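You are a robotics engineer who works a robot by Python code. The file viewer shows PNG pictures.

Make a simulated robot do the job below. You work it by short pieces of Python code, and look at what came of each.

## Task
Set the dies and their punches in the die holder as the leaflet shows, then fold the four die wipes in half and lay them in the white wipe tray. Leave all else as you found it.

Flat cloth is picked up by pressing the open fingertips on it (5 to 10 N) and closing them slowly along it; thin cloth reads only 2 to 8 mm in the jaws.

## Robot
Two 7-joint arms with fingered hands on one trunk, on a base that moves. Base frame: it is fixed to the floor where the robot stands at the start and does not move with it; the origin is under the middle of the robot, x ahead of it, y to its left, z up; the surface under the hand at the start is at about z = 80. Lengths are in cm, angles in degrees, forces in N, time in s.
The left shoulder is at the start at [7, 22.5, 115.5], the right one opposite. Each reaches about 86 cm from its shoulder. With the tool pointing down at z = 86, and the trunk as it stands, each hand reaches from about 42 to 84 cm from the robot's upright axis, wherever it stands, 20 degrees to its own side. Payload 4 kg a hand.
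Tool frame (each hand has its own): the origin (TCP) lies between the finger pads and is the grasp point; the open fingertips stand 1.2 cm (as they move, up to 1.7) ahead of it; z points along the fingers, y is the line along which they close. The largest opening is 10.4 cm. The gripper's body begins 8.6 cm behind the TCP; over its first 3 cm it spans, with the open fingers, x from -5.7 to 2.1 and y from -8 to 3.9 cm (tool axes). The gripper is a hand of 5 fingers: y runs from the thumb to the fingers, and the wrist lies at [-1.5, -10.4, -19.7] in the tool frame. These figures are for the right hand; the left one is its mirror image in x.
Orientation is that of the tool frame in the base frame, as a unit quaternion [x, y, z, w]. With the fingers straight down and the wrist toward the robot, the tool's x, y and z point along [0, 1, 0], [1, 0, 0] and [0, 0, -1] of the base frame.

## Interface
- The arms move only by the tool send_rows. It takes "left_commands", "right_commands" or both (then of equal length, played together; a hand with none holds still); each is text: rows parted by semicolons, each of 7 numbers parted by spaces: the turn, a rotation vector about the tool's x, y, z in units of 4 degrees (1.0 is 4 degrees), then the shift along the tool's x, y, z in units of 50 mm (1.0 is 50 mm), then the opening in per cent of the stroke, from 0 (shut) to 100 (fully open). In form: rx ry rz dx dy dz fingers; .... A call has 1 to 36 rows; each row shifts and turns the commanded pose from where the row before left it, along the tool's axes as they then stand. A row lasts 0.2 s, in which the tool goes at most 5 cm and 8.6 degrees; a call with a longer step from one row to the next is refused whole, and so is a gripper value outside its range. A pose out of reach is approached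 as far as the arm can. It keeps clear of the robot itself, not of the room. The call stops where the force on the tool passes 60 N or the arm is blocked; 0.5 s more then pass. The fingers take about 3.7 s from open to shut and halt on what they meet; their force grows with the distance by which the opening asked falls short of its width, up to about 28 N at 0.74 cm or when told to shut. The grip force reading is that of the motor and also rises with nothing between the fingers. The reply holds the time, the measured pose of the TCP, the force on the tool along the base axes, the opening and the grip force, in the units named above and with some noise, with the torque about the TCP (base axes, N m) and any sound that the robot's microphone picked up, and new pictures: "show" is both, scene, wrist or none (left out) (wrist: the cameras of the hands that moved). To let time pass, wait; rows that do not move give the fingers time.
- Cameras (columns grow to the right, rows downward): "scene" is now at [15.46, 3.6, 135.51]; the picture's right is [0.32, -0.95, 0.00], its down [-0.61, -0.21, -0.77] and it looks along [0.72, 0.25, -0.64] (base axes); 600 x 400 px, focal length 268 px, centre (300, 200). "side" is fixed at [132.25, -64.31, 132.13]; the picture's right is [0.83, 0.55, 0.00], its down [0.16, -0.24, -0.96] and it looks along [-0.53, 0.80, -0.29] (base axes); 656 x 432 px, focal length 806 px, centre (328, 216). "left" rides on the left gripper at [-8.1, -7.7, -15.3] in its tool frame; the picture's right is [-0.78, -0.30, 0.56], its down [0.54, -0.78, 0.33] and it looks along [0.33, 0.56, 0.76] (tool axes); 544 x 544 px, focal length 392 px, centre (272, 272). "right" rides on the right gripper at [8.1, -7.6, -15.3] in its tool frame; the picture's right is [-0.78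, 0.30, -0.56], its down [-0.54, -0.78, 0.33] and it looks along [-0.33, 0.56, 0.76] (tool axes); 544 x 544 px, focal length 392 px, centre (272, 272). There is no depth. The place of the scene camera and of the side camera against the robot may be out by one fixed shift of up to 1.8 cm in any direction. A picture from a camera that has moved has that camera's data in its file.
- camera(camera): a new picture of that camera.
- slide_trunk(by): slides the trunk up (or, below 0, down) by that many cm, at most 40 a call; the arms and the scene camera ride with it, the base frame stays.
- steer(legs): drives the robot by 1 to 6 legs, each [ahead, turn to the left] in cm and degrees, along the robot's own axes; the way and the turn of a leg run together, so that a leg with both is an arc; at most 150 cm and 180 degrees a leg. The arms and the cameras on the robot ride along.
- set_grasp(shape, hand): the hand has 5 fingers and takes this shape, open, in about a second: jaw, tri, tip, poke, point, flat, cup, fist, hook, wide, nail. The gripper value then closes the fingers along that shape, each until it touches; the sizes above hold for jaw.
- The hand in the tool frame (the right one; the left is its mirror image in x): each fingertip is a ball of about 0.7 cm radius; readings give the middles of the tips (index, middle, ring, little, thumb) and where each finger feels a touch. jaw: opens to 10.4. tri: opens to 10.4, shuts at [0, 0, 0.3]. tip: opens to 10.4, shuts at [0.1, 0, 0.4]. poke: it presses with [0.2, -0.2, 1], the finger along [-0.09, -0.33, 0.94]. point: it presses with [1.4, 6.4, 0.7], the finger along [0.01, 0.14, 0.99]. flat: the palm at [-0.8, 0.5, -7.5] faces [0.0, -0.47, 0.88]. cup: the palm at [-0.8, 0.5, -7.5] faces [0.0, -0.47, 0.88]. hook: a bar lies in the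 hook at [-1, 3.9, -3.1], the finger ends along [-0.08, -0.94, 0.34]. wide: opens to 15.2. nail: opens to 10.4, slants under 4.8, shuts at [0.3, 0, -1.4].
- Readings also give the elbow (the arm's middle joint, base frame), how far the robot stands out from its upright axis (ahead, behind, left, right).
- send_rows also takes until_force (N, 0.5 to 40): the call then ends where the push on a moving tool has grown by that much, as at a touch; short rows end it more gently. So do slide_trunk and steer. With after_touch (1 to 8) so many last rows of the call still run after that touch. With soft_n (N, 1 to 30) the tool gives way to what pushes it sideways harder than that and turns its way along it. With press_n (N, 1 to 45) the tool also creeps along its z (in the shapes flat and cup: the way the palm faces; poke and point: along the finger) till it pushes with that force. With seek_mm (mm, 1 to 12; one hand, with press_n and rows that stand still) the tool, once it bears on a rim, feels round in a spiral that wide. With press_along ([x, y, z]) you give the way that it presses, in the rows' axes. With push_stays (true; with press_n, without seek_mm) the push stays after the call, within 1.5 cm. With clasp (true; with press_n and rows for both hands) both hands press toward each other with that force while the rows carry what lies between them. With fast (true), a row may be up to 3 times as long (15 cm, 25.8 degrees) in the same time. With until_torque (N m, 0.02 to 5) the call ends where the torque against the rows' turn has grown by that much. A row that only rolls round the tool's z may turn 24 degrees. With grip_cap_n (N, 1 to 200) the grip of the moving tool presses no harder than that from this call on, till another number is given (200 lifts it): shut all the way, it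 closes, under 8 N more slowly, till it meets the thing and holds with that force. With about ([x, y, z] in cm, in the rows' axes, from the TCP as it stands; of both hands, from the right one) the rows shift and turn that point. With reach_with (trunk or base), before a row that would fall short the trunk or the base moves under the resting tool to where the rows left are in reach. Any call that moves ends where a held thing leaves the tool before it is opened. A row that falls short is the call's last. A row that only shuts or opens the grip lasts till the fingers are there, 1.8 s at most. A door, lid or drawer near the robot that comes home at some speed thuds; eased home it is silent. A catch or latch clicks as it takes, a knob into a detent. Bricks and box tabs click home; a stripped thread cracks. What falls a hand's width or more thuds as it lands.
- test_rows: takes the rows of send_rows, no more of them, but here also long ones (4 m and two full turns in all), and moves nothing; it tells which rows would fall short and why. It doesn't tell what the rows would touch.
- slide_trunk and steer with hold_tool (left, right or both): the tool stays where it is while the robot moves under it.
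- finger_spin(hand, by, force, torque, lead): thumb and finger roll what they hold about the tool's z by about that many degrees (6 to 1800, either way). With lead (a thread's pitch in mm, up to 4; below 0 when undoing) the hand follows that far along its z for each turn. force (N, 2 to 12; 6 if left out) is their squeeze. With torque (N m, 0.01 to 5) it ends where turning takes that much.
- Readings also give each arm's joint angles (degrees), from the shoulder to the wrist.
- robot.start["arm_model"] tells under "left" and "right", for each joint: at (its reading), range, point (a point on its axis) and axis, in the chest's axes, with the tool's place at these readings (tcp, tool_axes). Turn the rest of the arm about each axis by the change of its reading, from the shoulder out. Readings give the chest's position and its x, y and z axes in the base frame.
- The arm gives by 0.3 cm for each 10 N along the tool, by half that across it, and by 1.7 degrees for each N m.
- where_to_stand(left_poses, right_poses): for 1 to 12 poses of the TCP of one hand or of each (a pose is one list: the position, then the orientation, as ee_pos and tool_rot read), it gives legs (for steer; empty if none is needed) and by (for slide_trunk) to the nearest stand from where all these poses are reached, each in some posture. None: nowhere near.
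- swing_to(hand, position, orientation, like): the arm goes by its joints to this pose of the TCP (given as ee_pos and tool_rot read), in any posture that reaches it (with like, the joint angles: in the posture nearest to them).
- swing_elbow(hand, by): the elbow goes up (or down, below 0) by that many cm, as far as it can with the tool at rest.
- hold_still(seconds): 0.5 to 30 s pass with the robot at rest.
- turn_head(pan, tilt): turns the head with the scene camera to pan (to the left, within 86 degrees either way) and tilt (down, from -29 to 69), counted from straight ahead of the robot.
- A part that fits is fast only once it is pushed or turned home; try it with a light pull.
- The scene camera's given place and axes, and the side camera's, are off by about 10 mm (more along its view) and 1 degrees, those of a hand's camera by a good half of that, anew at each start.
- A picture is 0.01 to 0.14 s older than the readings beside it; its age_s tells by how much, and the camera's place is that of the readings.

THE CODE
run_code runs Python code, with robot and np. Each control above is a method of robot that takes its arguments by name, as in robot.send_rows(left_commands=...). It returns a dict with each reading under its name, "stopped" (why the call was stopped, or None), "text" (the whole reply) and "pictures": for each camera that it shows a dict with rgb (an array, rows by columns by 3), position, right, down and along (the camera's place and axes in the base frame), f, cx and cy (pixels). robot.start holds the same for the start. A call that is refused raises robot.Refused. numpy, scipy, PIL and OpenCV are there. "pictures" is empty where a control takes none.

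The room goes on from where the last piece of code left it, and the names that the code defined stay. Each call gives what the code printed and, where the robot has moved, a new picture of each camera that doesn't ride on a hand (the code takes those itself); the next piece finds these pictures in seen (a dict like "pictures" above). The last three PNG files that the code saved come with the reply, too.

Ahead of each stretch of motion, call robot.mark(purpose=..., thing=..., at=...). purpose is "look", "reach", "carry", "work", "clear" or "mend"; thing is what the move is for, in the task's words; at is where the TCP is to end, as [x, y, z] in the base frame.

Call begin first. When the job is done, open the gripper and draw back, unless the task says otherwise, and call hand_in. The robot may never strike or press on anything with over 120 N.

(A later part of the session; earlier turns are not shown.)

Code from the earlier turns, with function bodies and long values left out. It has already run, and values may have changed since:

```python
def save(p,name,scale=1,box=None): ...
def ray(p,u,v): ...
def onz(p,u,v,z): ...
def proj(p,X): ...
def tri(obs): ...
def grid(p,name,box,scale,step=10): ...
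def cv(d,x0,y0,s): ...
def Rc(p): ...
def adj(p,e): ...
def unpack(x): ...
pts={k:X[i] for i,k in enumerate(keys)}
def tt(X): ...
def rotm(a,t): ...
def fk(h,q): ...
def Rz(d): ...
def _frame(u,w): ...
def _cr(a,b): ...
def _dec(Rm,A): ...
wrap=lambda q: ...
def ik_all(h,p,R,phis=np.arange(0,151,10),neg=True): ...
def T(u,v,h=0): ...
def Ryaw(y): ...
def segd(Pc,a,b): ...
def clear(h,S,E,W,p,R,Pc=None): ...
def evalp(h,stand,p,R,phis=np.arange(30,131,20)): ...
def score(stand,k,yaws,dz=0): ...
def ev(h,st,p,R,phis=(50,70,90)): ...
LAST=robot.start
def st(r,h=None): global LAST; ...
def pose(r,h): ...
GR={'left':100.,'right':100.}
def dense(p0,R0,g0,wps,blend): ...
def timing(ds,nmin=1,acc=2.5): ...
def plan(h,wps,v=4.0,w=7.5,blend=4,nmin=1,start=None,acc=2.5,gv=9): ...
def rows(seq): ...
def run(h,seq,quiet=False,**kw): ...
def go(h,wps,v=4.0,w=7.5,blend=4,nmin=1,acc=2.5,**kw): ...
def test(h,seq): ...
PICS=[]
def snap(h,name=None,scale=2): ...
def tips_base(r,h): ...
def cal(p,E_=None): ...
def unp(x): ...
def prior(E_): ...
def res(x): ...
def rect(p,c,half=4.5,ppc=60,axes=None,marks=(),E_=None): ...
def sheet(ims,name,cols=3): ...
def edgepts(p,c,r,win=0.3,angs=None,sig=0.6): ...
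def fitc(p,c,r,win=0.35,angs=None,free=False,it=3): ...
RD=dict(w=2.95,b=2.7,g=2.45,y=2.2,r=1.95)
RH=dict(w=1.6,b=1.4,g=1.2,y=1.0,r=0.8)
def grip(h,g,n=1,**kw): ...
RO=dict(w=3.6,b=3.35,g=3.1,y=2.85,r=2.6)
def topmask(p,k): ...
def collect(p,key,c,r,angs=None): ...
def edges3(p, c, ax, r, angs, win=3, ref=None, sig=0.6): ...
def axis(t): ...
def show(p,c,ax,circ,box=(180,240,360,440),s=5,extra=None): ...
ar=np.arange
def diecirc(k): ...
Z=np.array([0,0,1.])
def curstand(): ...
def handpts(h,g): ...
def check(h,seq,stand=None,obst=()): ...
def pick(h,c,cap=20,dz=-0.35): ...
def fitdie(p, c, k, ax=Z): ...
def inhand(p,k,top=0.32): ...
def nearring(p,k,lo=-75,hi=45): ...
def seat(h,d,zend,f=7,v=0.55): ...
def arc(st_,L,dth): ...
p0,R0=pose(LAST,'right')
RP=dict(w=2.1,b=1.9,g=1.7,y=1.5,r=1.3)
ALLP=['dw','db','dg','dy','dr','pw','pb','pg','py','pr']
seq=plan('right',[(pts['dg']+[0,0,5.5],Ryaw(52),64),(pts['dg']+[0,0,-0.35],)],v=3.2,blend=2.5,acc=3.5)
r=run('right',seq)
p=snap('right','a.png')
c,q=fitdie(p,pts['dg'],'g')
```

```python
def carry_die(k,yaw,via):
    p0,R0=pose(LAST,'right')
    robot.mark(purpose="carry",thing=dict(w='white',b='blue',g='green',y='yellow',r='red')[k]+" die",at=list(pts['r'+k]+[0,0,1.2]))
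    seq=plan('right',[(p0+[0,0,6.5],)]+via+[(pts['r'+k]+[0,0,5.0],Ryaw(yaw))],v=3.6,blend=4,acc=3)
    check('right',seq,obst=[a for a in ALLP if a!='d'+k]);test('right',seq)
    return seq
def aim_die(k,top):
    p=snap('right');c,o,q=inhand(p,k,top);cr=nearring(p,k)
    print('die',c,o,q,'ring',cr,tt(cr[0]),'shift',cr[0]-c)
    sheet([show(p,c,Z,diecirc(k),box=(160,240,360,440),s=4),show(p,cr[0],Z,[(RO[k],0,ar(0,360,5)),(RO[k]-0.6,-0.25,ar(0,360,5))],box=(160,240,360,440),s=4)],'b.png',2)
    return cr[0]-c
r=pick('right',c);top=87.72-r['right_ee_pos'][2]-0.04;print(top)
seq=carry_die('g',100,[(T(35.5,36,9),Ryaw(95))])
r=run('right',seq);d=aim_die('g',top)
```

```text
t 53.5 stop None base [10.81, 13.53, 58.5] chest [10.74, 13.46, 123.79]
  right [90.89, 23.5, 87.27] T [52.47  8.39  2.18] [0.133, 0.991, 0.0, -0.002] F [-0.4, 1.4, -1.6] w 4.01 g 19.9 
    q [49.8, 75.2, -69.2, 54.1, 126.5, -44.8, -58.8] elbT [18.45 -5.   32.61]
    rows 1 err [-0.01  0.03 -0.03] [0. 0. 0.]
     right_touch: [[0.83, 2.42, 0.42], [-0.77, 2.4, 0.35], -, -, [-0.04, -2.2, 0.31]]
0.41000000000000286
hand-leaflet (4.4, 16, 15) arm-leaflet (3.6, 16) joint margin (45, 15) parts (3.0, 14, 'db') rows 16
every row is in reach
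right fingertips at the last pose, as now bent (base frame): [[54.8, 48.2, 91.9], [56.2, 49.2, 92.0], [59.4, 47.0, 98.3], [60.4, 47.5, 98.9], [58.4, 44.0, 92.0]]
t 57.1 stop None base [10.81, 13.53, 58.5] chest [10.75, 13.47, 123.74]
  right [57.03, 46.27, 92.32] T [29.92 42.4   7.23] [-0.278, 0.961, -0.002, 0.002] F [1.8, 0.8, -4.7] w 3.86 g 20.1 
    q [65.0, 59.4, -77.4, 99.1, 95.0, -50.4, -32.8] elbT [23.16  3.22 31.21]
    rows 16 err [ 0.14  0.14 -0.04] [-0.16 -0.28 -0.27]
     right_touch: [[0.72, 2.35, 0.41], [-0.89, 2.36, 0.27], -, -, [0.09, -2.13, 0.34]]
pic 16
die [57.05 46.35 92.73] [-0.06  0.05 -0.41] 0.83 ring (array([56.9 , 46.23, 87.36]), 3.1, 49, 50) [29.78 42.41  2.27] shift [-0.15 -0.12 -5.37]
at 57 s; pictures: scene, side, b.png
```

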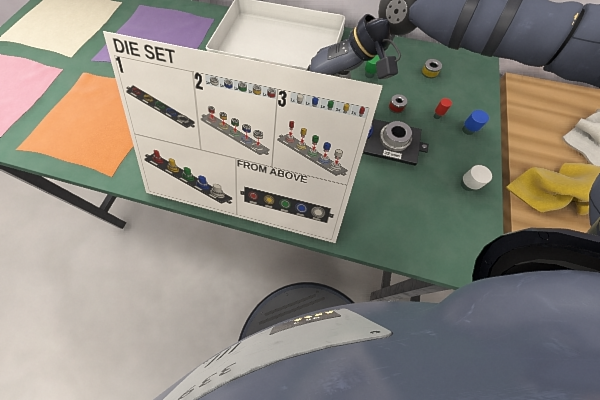

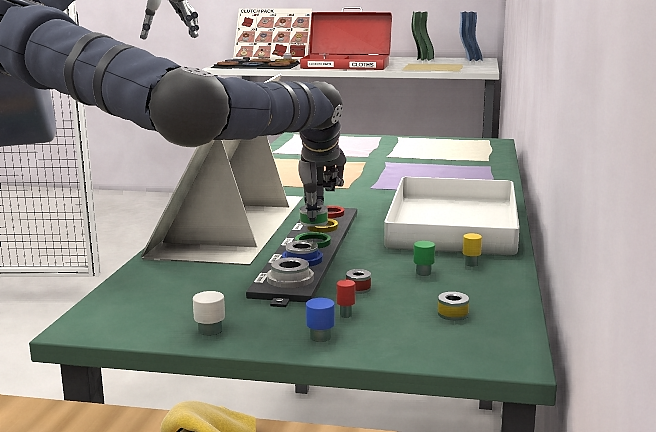

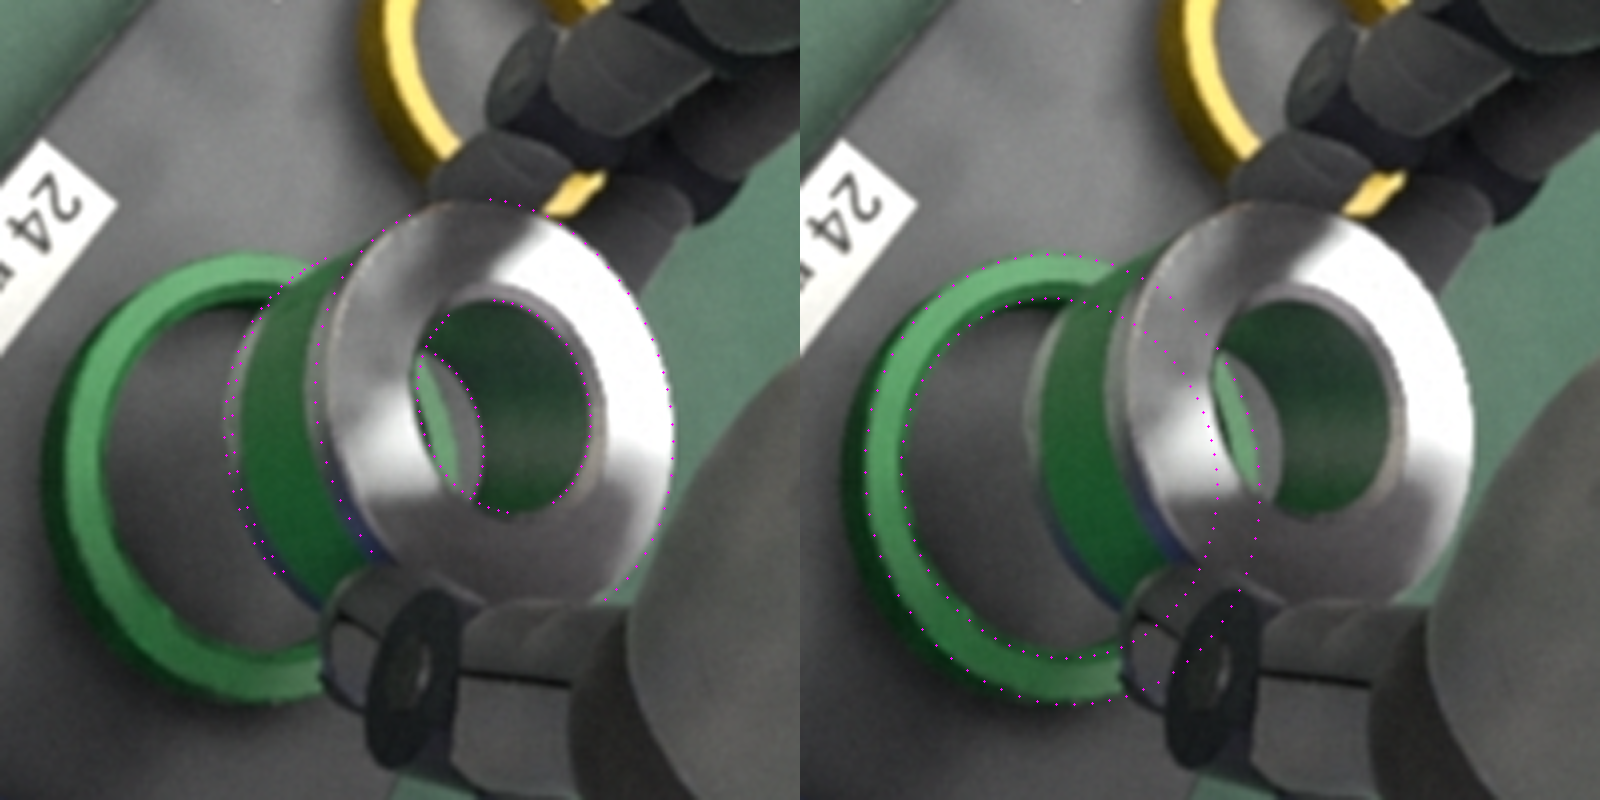

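```python
r=seat('right',d,88.92-top-0.2)
p=snap('right');save(p,'a.png',3,(120,200,420,500));print(inhand(p,'g',top))
```

```text
t 59.5 stop None base [10.81, 13.53, 58.5] chest [10.69, 13.42, 123.75]
  right [56.81, 46.15, 88.46] T [29.67 42.37  3.37] [-0.277, 0.961, 0.0, 0.003] F [0.0, 0.5, 0.1] w 3.82 g 20.4 
    q [60.8, 58.0, -78.1, 96.6, 93.7, -46.4, -35.3] elbT [22.91  3.65 29.71]
    rows 9 err [-0.07 -0.    0.15] [ 0.25 -0.05 -0.11]
     right_touch: [[0.69, 2.2, 0.37], [-0.94, 2.42, 0.27], -, -, [-0.08, -2.3, 0.28]]
pic 17
(array([56.91, 46.31, 88.87]), array([-0.17,  0.08, -0.41]), 0.74)
at 59 s; pictures: scene, side, a.png
```

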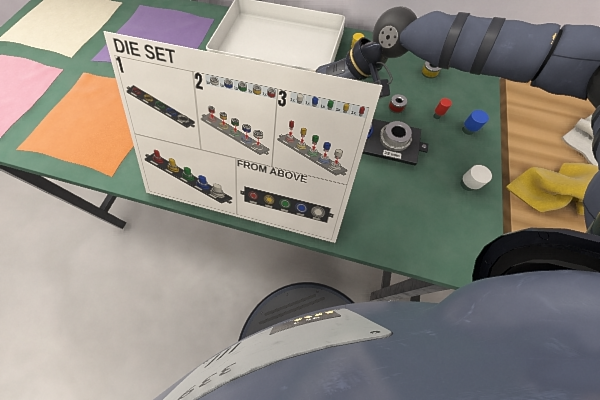

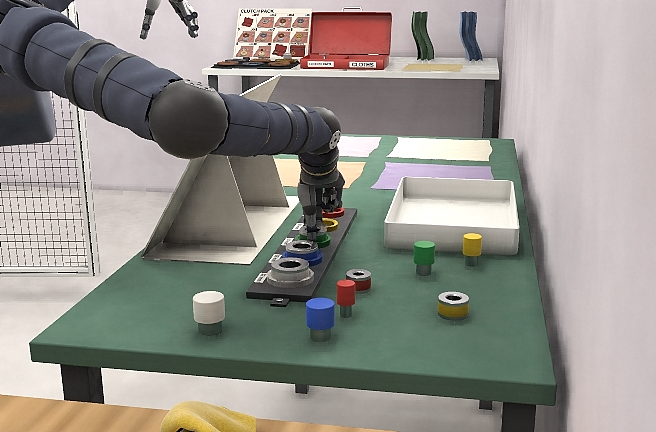

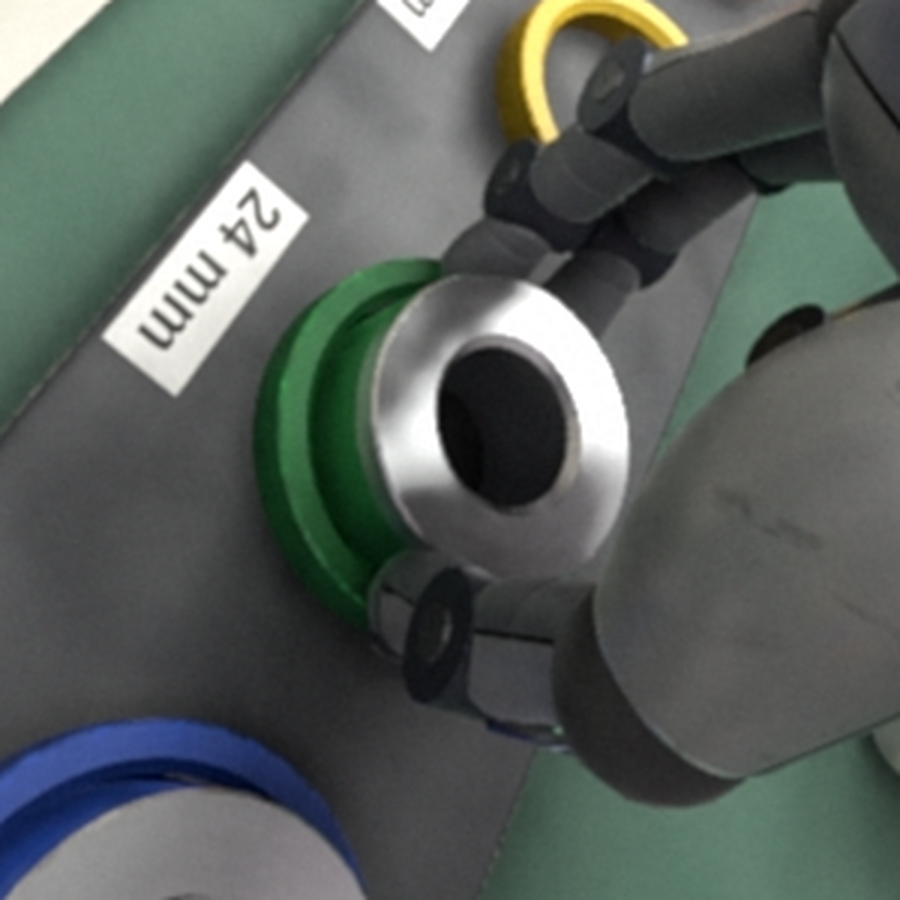

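```python
NM=dict(w='white',b='blue',g='green',y='yellow',r='red')
def release(thing,g):
    p0,R0=pose(LAST,'right');robot.mark(purpose="clear",thing=thing,at=list(p0+[0,0,5]))
    r=grip('right',g);return snap('right')
def reach(k,yaw,g,via,dz=-0.35,up=5.5,hov=5.5):
    p0,R0=pose(LAST,'right')
    robot.mark(purpose="reach",thing=NM[k[1]]+(" die" if k[0]=='d' else " punch"),at=list(pts[k]+[0,0,dz]))
    seq=plan('right',[(p0+[0,0,up],)]+via+[(pts[k]+[0,0,hov],Ryaw(yaw),g),(pts[k]+[0,0,dz],)],v=3.6,blend=2.8,acc=3.5)
    check('right',seq[2:],obst=[a for a in ALLP if a!=k]);test('right',seq);return seq
p=release('green die',59);pts['dg']=pts['rg']+[0,0,1.55];print(fitdie(p,pts['dg'],'g'),pts['dg'])
seq=reach('dy',50,60,[(T(37,32,9.5),Ryaw(88))],hov=6)
r=run('right',seq)
p=snap('right');save(p,'a.png',1.5);c,q=fitdie(p,pts['dy'],'y');print(c,q,c-pts['dy'])
```

```text
t 61.4 stop None base [10.81, 13.53, 58.5] chest [10.72, 13.46, 123.74]
  right [56.82, 46.17, 88.44] T [29.69 42.38  3.35] [-0.278, 0.961, -0.001, 0.002] F [-0.4, 0.7, -1.1] w 6.15 g 0.1 
    q [60.8, 57.9, -78.1, 96.6, 93.6, -46.6, -35.1] elbT [22.91  3.65 29.71]
    [[0.79, 3.8, 0.41], [-0.9, 3.79, 0.44], [-2.49, -0.69, -5.8], [-3.76, -0.72, -6.32], [0.01, -3.85, 0.3]]
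pic 18
(array([56.9 , 46.27, 88.91]), 0.79) [56.89 46.13 88.91]
hand-leaflet (4.3, 1, 15) arm-leaflet (3.4, 1) joint margin (44, 1) parts (0.9, 0, 'dg') rows 14
every row is in reach
right fingertips at the last pose, as now bent (base frame): [[89.6, 37.6, 86.8], [91.2, 37.1, 86.8], [91.4, 32.4, 93.0], [92.5, 31.9, 93.5], [88.0, 30.1, 86.9]]
t 65.1 stop None base [10.81, 13.53, 58.5] chest [10.74, 13.46, 123.82]
  right [89.25, 33.8, 87.24] T [54.9  18.53  2.15] [0.15, 0.989, -0.002, 0.001] F [1.2, 1.3, -0.1] w 6.15 g 0.1 
    q [57.4, 65.4, -71.2, 54.4, 109.5, -42.2, -40.3] elbT [21.3  -0.22 30.91]
    rows 16 err [ 0.12  0.02 -0.13] [-0.24 -0.08  0.22]
pic 19
[89.15 33.87 87.72] 0.92 [0.01 0.09 0.  ]
at 65 s; pictures: scene, side, a.png
```

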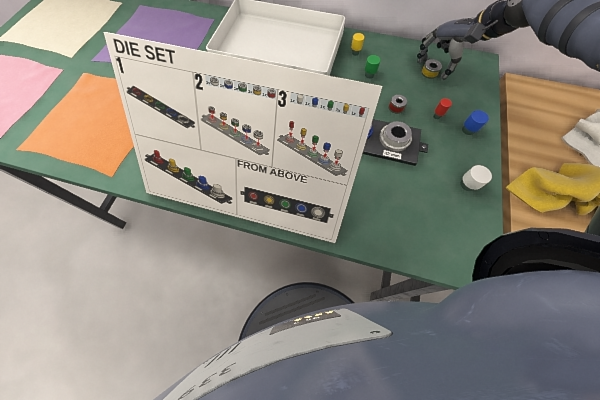

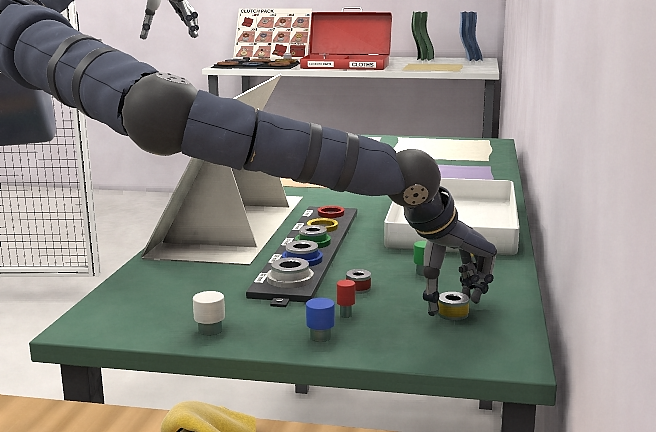

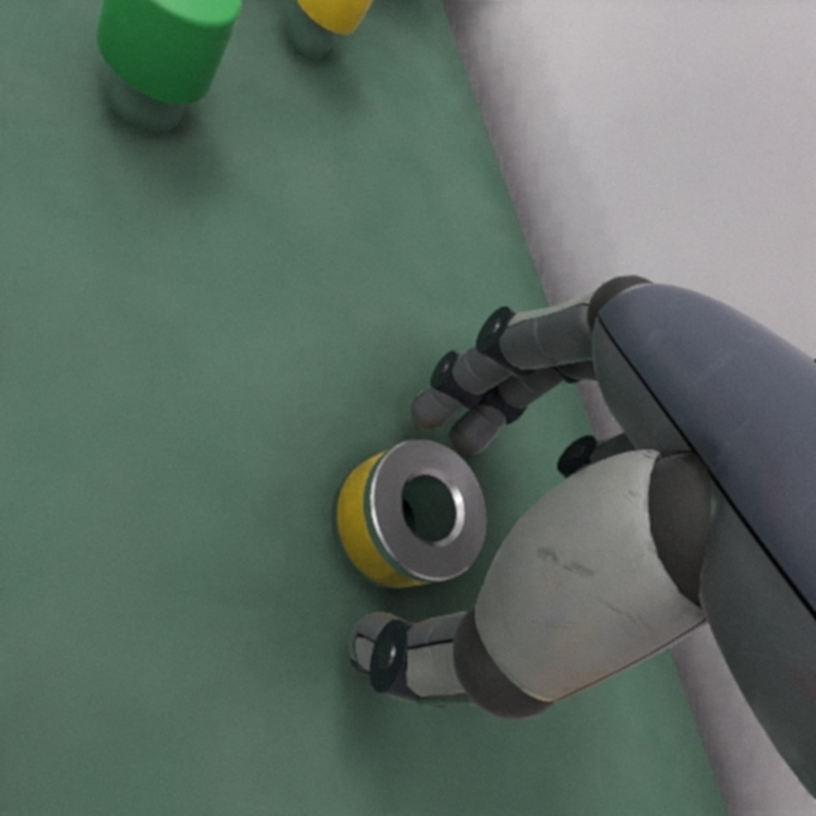

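```python
def pick(h,c,cap=20,dz=-0.35):
    p0,R0=pose(LAST,h);t=np.array([c[0],c[1],c[2]+dz]);g=GR[h]
    seq=[(p0,R0,g),(t,R0,g-5),(t,R0,0)] if np.linalg.norm(t-p0)>0.11 else [(p0,R0,g),(p0,R0,0)]
    return run(h,seq,grip_cap_n=cap)
r=pick('right',c);top=87.72-r['right_ee_pos'][2]-0.04;print(top)
seq=carry_die('y',101,[(T(38,32,9.3),Ryaw(88)),(T(33,45,8.5),Ryaw(100))])
r=run('right',seq);d=aim_die('y',top)
```

```text
t 67.2 stop None base [10.81, 13.53, 58.5] chest [10.74, 13.47, 123.82]
  right [89.07, 33.91, 87.33] T [54.78 18.7   2.24] [0.15, 0.989, -0.002, 0.001] F [0.6, 1.3, -1.2] w 3.57 g 13.8 
    q [57.5, 65.6, -71.3, 55.1, 109.2, -42.0, -39.6] elbT [21.26 -0.32 31.01]
    rows 2 err [-0.08  0.04 -0.04] [0. 0. 0.]
     right_touch: [[0.64, 1.92, 0.4], [-0.67, 2.07, 0.3], -, -, [0.0, -1.99, 0.26]]
0.3500000000000006
hand-leaflet (4.5, 17, 15) arm-leaflet (3.7, 17) joint margin (51, 10) parts (2.9, 15, 'dg') rows 17
every row is in reach
right fingertips at the last pose, as now bent (base frame): [[51.6, 55.8, 92.2], [53.0, 56.9, 92.3], [56.1, 55.1, 98.6], [57.1, 55.6, 99.2], [55.0, 52.2, 92.2]]
t 71.0 stop None base [10.81, 13.53, 58.5] chest [10.74, 13.48, 123.78]
  right [53.64, 54.34, 92.47] T [29.88 51.15  7.38] [-0.285, 0.959, 0.004, 0.0] F [1.9, 1.0, -3.6] w 3.25 g 20.7 
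    q [68.0, 45.2, -77.9, 88.6, 91.8, -51.8, -29.1] elbT [24.93 11.15 29.81]
    rows 17 err [0.1  0.13 0.11] [ 0.44  0.13 -0.43]
     right_touch: [[0.74, 2.03, 0.37], [-0.71, 2.07, 0.3], -, -, [-0.01, -2.1, 0.25]]
pic 20
die [53.79 54.41 92.82] [-0.16 -0.02 -0.35] 0.79 ring (array([53.46, 54.34, 87.36]), 2.85, 50, 50) [29.72 51.22  2.27] shift [-0.33 -0.07 -5.46]
at 71 s; pictures: scene, side, b.png
```

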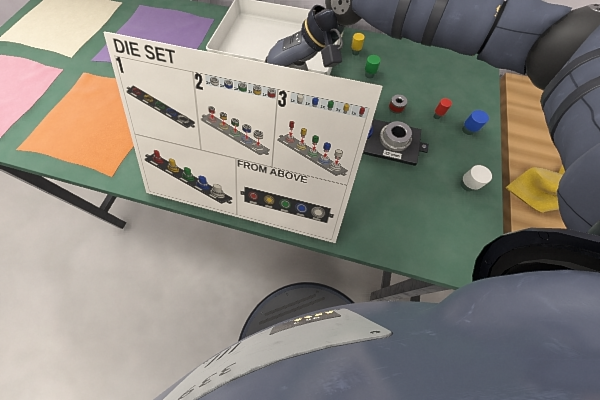

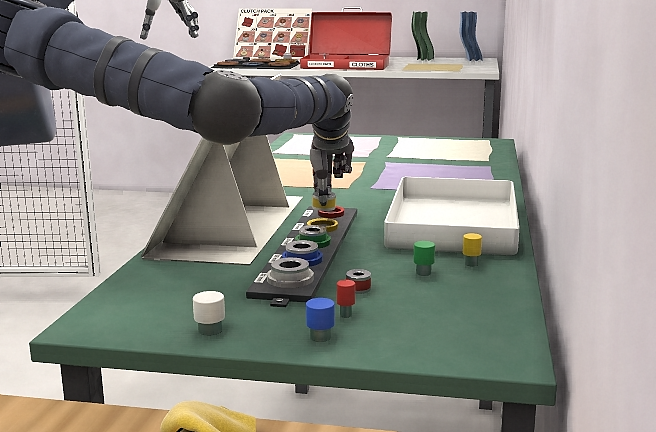

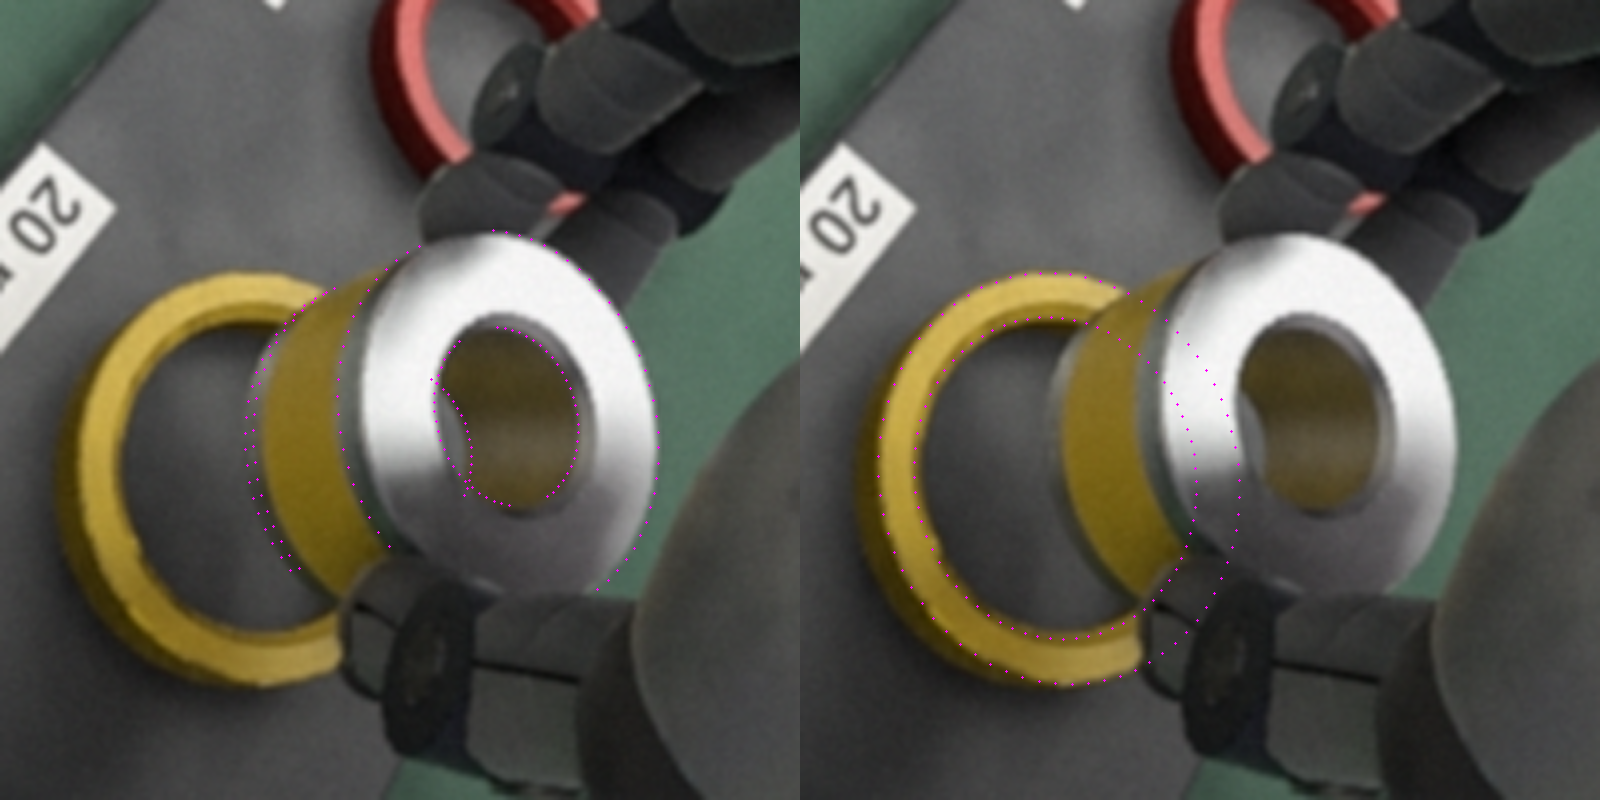

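```python
r=seat('right',d*0.85,88.92-top-0.18)
p=snap('right');save(p,'a.png',3,(120,200,420,500));print(inhand(p,'y',top))
```

```text
t 73.1 stop None base [10.81, 13.53, 58.5] chest [10.73, 13.46, 123.79]
  right [53.35, 54.27, 88.54] T [29.59 51.19  3.45] [-0.285, 0.959, 0.005, 0.0] F [0.2, -0.1, -0.6] w 3.28 g 20.2 
    q [64.0, 43.8, -78.4, 86.1, 90.4, -48.3, -31.4] elbT [24.46 11.56 28.01]
    rows 9 err [-0.01 -0.01  0.15] [ 0.11  0.03 -0.  ]
     right_touch: [[0.63, 2.03, 0.39], [-0.71, 2.06, 0.46], -, -, [-0.02, -2.15, 0.27]]
pic 21
(array([53.51, 54.37, 88.89]), array([-0.19, -0.  , -0.35]), 0.76)
at 73 s; pictures: scene, side, a.png
```

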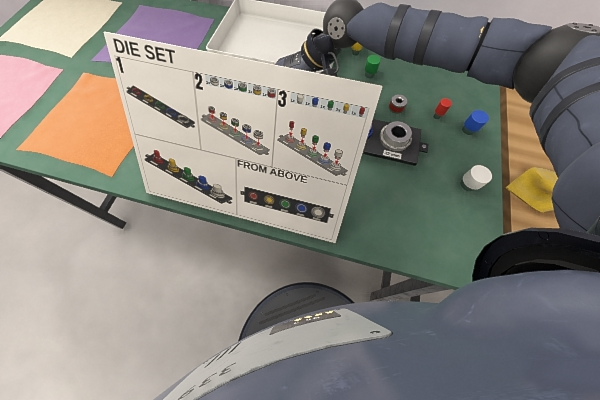

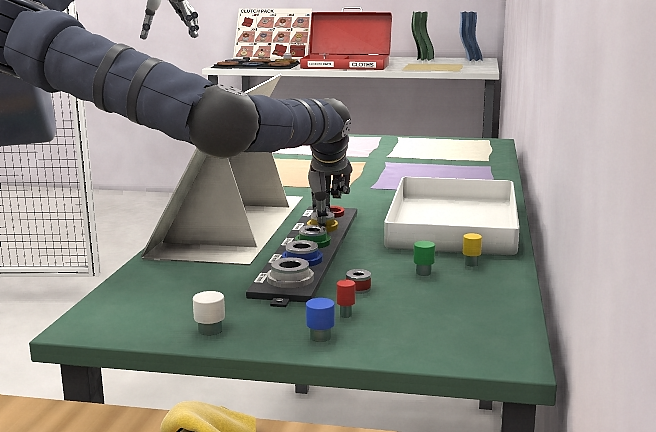

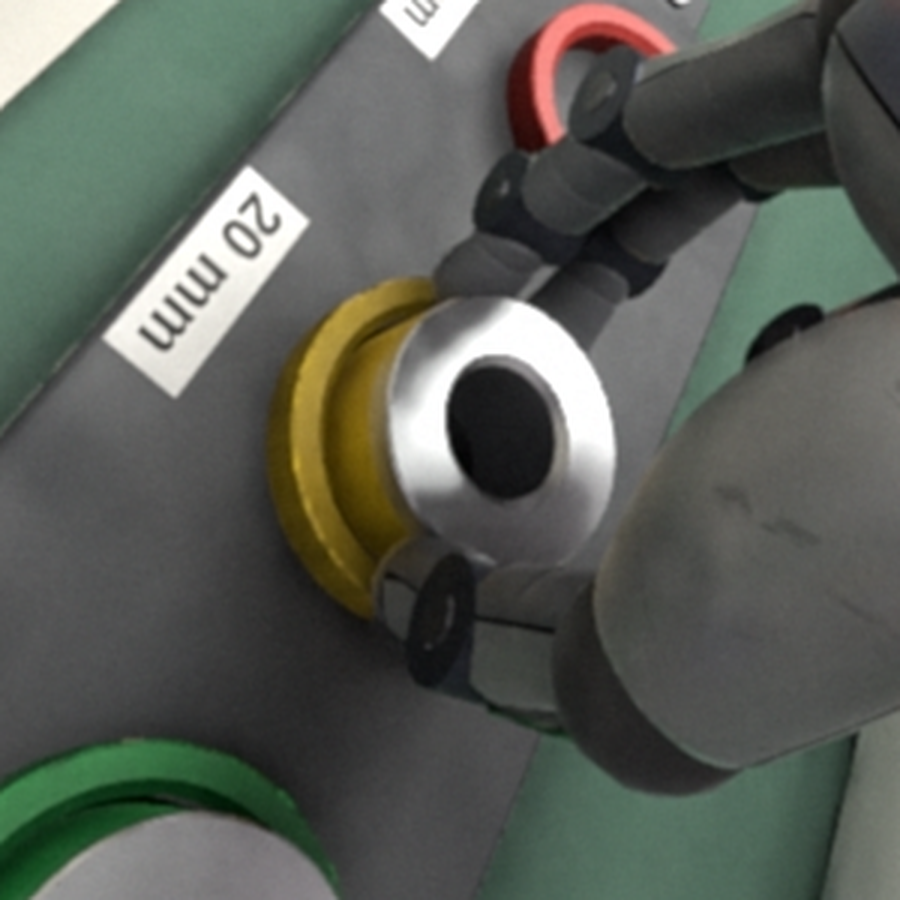

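```python
p=release('yellow die',55);pts['dy']=pts['ry']+[0,0,1.55];print(fitdie(p,pts['dy'],'y'),pts['dy'])
seq=reach('dr',97,55,[],hov=5.5,dz=-0.28,up=5)
r=run('right',seq)
p=snap('right');save(p,'a.png',1.5);c,q=fitdie(p,pts['dr'],'r');print(c,q,c-pts['dr'])
```

```text
t 74.6 stop None base [10.81, 13.53, 58.5] chest [10.72, 13.46, 123.79]
  right [53.34, 54.27, 88.43] T [29.58 51.2   3.34] [-0.285, 0.959, 0.004, 0.0] F [0.8, 0.7, -1.4] w 5.75 g 0.1 
    q [63.9, 43.8, -78.4, 86.0, 90.4, -48.3, -31.5] elbT [24.36 11.6  28.01]
    [[0.8, 3.51, 0.47], [-0.88, 3.63, 0.45], [-2.51, -0.73, -5.87], [-3.71, -0.69, -6.29], [0.01, -3.62, 0.32]]
pic 22
(array([53.51, 54.37, 88.91]), 0.76) [53.54 54.21 88.91]
hand-leaflet (4.4, 1, 15) arm-leaflet (3.5, 1) joint margin (50, 9) parts (0.8, 0, 'dy') rows 12
every row is in reach
right fingertips at the last pose, as now bent (base frame): [[70.6, 37.4, 87.1], [72.0, 38.3, 87.1], [75.6, 35.4, 93.4], [76.6, 36.0, 93.9], [74.9, 31.5, 87.3]]
t 77.8 stop None base [10.81, 13.53, 58.5] chest [10.73, 13.44, 123.8]
  right [73.13, 34.73, 87.58] T [40.37 25.57  2.49] [-0.259, 0.966, -0.003, 0.001] F [1.1, 1.0, -1.4] w 5.71 g 0.0 
    q [52.8, 70.3, -69.2, 77.5, 117.5, -56.3, -71.5] elbT [19.91 -2.79 31.51]
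    rows 14 err [ 0.18 -0.02  0.14] [-0.3  -0.2   0.48]
pic 23
[73.06 34.84 87.72] 0.82 [0.1  0.09 0.  ]
at 78 s; pictures: scene, side, a.png
```

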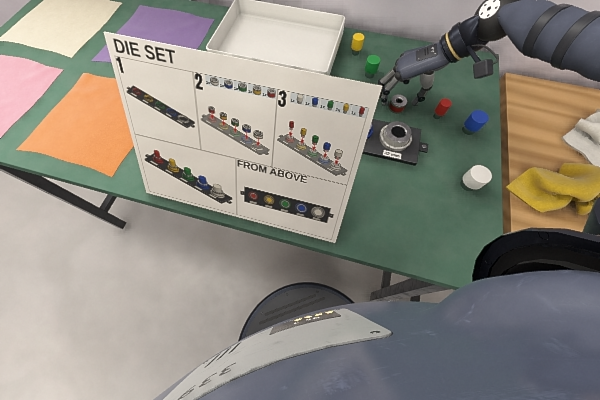

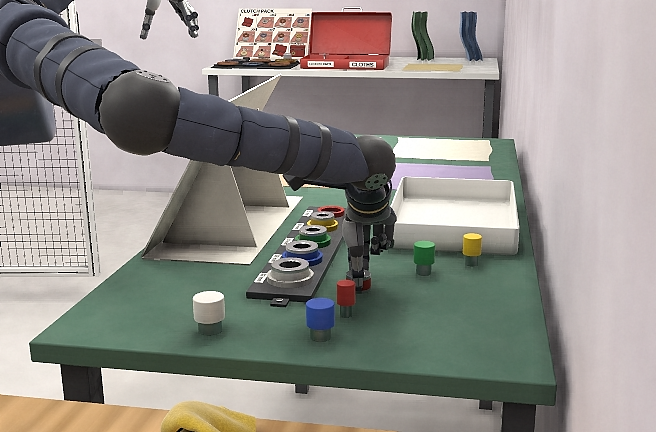

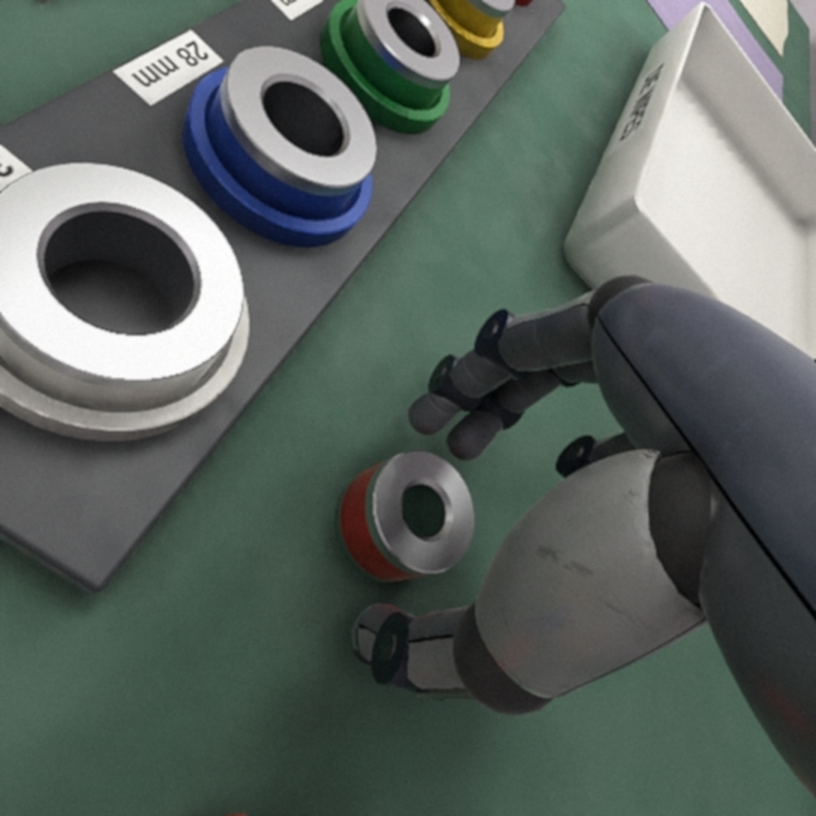

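```python
r=pick('right',c);top=87.72-r['right_ee_pos'][2]-0.04;print(top)
seq=carry_die('r',103,[(T(34,50,8.5),Ryaw(102))])
r=run('right',seq);d=aim_die('r',top)
```

```text
t 79.7 stop None base [10.81, 13.53, 58.5] chest [10.73, 13.45, 123.8]
  right [73.0, 34.85, 87.28] T [40.29 25.73  2.19] [-0.259, 0.966, -0.003, 0.001] F [-0.4, 1.2, -1.8] w 3.0 g 20.0 
    q [52.6, 70.0, -69.3, 77.5, 117.3, -55.9, -71.5] elbT [19.85 -2.66 31.31]
    rows 2 err [-0.06  0.01 -0.09] [0. 0. 0.]
     right_touch: [[0.66, 1.85, 0.46], [-0.78, 1.81, 0.44], -, -, [0.09, -1.83, 0.42]]
0.39999999999999775
hand-leaflet (4.9, 15, 15) arm-leaflet (4.0, 15) joint margin (50, 2) parts (2.8, 13, 'dy') rows 15
every row is in reach
right fingertips at the last pose, as now bent (base frame): [[48.3, 63.7, 92.1], [49.8, 64.7, 92.1], [52.8, 63.3, 98.5], [53.7, 63.8, 99.1], [51.6, 60.5, 92.2]]
t 83.2 stop None base [10.81, 13.53, 58.5] chest [10.74, 13.47, 123.65]
  right [50.33, 62.42, 92.47] T [29.92 59.88  7.38] [-0.302, 0.953, -0.002, -0.002] F [0.6, -0.2, -4.1] w 2.9 g 19.8 
    q [71.7, 29.5, -79.3, 71.6, 93.6, -54.0, -32.5] elbT [24.87 20.38 29.61]
    rows 15 err [0.14 0.12 0.11] [-0.29  0.15 -0.37]
     right_touch: [[0.69, 1.88, 0.38], [-0.72, 1.74, 0.44], -, -, [0.07, -1.91, 0.25]]
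pic 24
die [50.38 62.4  92.87] [-0.03 -0.05 -0.4 ] 0.76 ring (array([50.09, 62.46, 87.36]), 2.6, 50, 50) [29.72 60.01  2.27] shift [-0.29  0.06 -5.51]
at 83 s; pictures: scene, side, b.png
```

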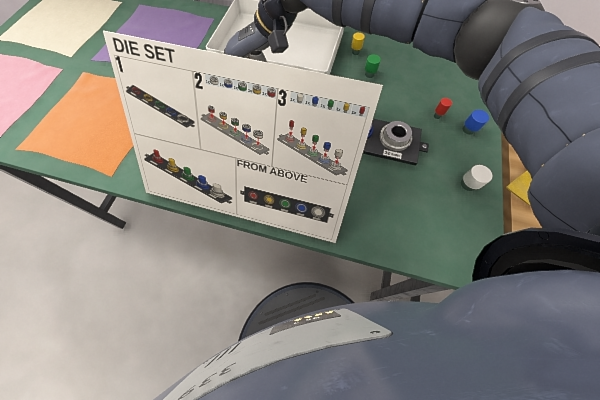

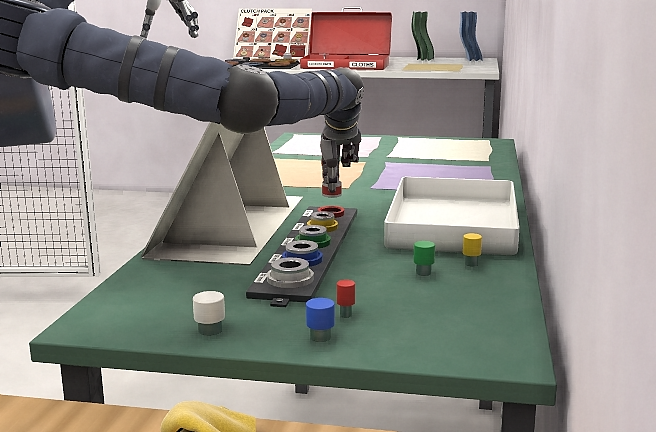

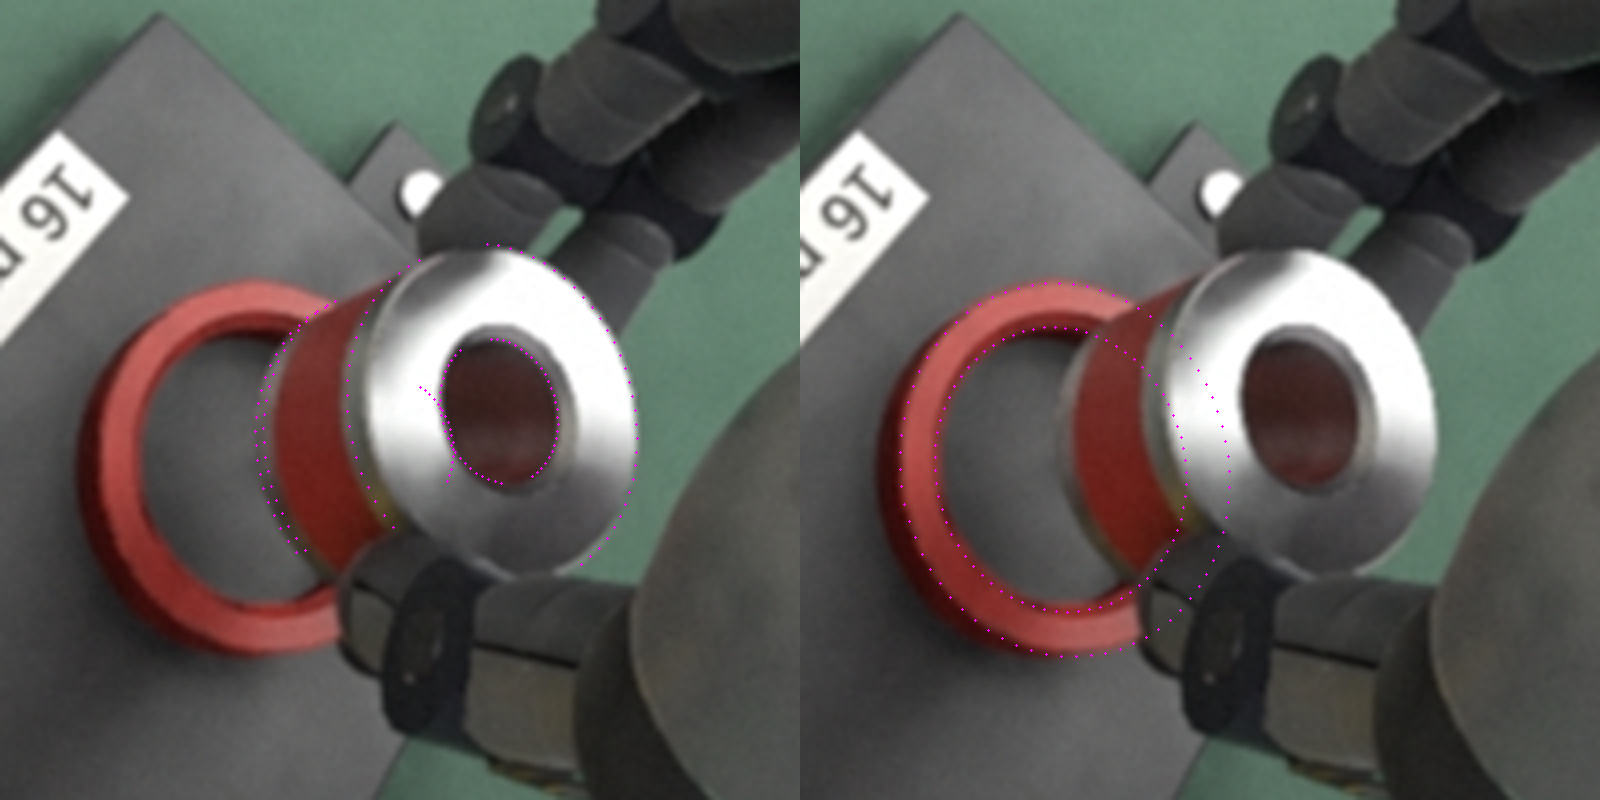

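```python
r=seat('right',d*0.85,88.92-top-0.18)
p=snap('right');save(p,'a.png',3,(120,200,420,500));print(inhand(p,'r',top))
```

```text
t 85.4 stop None base [10.81, 13.53, 58.5] chest [10.72, 13.47, 123.66]
  right [50.04, 62.52, 88.47] T [29.69 60.08  3.38] [-0.302, 0.953, -0.001, -0.003] F [0.9, -0.3, 0.3] w 2.88 g 20.2 
    q [67.8, 27.8, -79.2, 68.4, 92.6, -51.1, -35.4] elbT [24.11 20.91 27.51]
    rows 10 err [-0.05  0.05  0.13] [ 0.07  0.14 -0.  ]
     right_touch: [[0.73, 1.65, 0.37], [-0.69, 1.74, 0.33], -, -, [0.06, -1.91, 0.29]]
pic 25
(array([50.1 , 62.52, 88.87]), array([-0.04, -0.04, -0.4 ]), 0.74)
at 85 s; pictures: scene, side, a.png
```

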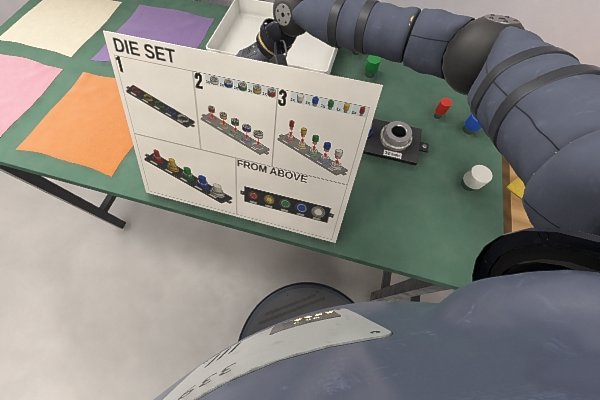

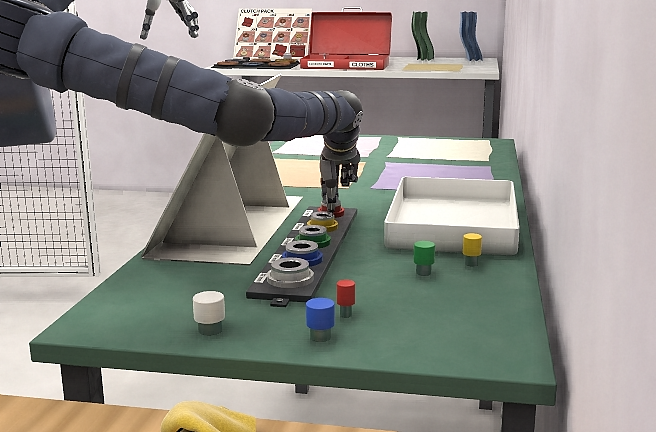

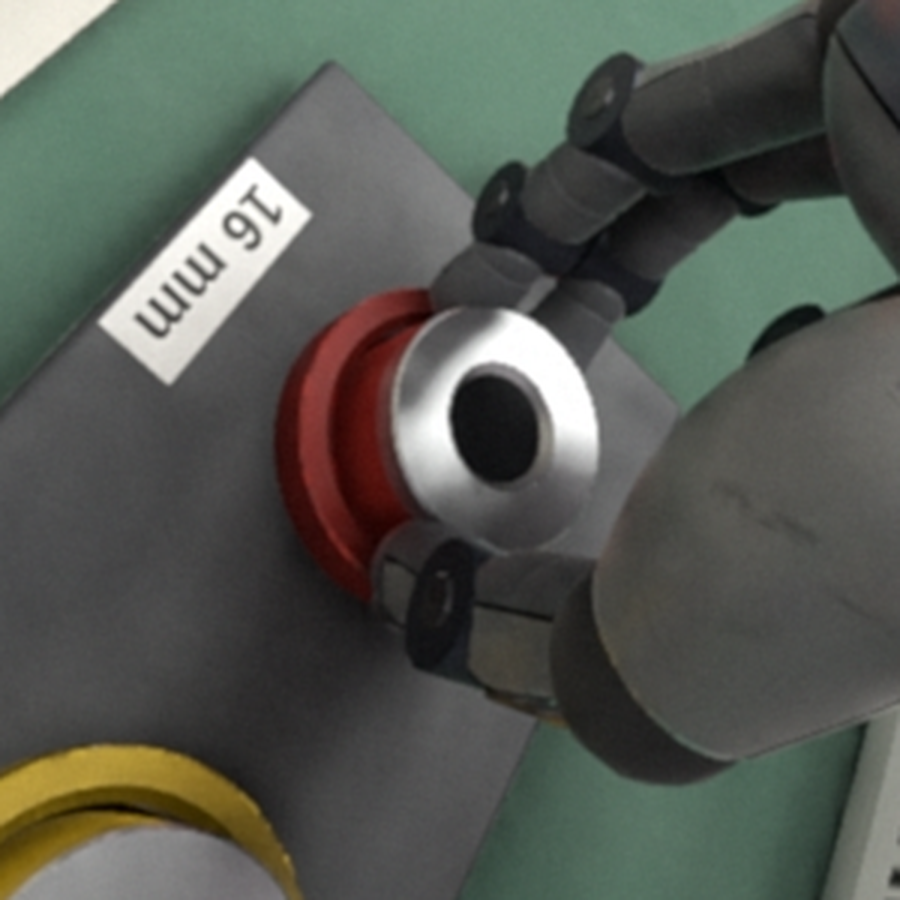

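```python
p=release('red die',52);pts['dr']=pts['rr']+[0,0,1.55];pts['dr']=fitdie(p,pts['dr']+[-0.1,0.15,0],'r')[0];print(pts['dr'])
pts['dy']=np.array([53.50,54.36,88.91]);pts['dg']=np.array([56.9,46.25,88.91]);pts['db']=np.array([60.26,38.11,88.91]);pts['dw']=np.array([63.64,30.01,88.91])
seq=reach('pw',100,59,[(T(31.5,32,9.5),Ryaw(102))],hov=4.8,dz=-0.9,up=5)
```

```text
t 86.9 stop None base [10.81, 13.53, 58.5] chest [10.72, 13.46, 123.65]
  right [50.06, 62.47, 88.35] T [29.69 60.03  3.26] [-0.302, 0.953, -0.002, -0.002] F [0.3, 0.2, -0.4] w 5.44 g 0.1 
    q [67.7, 27.7, -79.2, 68.3, 92.6, -51.1, -35.5] elbT [24.11 20.91 27.51]
    [[0.89, 3.35, 0.35], [-0.88, 3.44, 0.39], [-2.54, -0.66, -5.75], [-3.68, -0.84, -6.29], [-0.01, -3.55, 0.17]]
pic 26
[50.08 62.47 88.91]
hand-leaflet (4.6, 2, 14) arm-leaflet (3.6, 2) joint margin (20, 18) parts (1.0, 0, 'dr') rows 19
every row is in reach
right fingertips at the last pose, as now bent (base frame): [[61.0, 13.8, 88.5], [62.5, 14.8, 88.5], [66.1, 12.2, 94.7], [67.1, 12.7, 95.2], [65.5, 8.5, 88.6]]
at 87 s; pictures: scene, side
```

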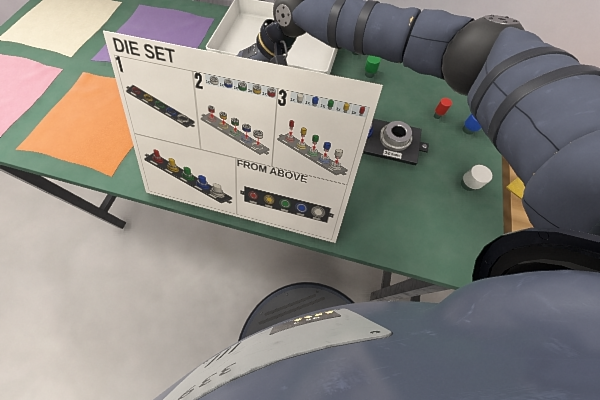

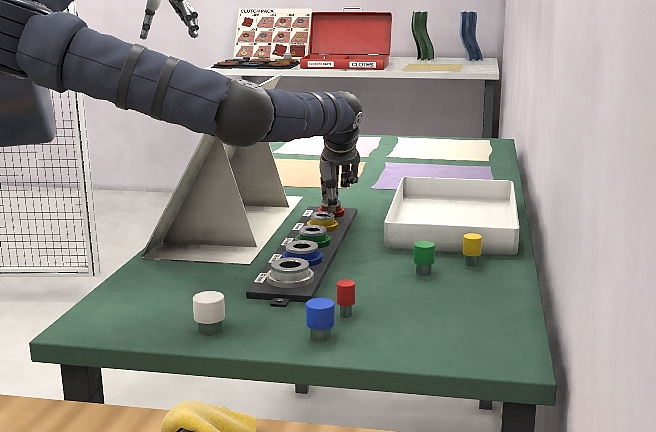

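```python
for i in (0,3,4): print(fitc(PICS[i],pts['pw'],2.1,free=True),pts['pw'])
pts['pw']=fitc(PICS[4],pts['pw'],2.1)[0]
seq=reach('pw',100,61,[(T(31.5,32,9.5),Ryaw(102))],hov=4.8,dz=-0.9,up=5)
r=run('right',seq)
p=snap('right');save(p,'a.png',1.5);c=fitc(p,pts['pw'],2.1,free=True);print(c,c[0]-pts['pw']);c=c[0]
def punchcirc(k):
    return [(RP[k]-0.03,0,ar(0,360,6)),(RP[k],-2.97,ar(-85,60,5)),(RH[k]-0.02,-4.9,ar(-85,60,5))]
sheet([show(p,c,Z,punchcirc('w'),box=(180,240,360,440))],'b.png',1)
```

```text
(array([63.76, 11.18, 90.11]), 2.103, 62, 80) [63.53 11.42 90.11]
(array([63.74, 11.19, 90.11]), 2.103, 45, 49) [63.53 11.42 90.11]
(array([63.69, 11.17, 90.11]), 2.107, 47, 52) [63.53 11.42 90.11]
hand-leaflet (4.6, 2, 14) arm-leaflet (3.6, 2) joint margin (20, 18) parts (1.0, 0, 'dr') rows 19
every row is in reach
right fingertips at the last pose, as now bent (base frame): [[61.2, 13.6, 88.5], [62.7, 14.6, 88.5], [66.2, 12.0, 94.7], [67.2, 12.5, 95.2], [65.7, 8.3, 88.6]]
t 91.5 stop None base [10.81, 13.53, 58.5] chest [10.7, 13.43, 123.7]
  right [63.72, 11.19, 88.91] T [22.65  7.43  3.82] [-0.283, 0.959, 0.002, -0.001] F [1.0, 2.0, -0.8] w 6.28 g 0.0 
    q [58.3, 109.8, -98.2, 109.2, 138.2, -45.4, -100.3] elbT [  5.38 -14.84  43.31]
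    rows 21 err [ 0.04  0.01 -0.3 ] [0.19 0.17 0.35]
pic 27
(array([63.73, 11.2 , 90.11]), 2.083, 77, 88) [0.05 0.02 0.  ]
at 91 s; pictures: scene, side, a.png, b.png
```

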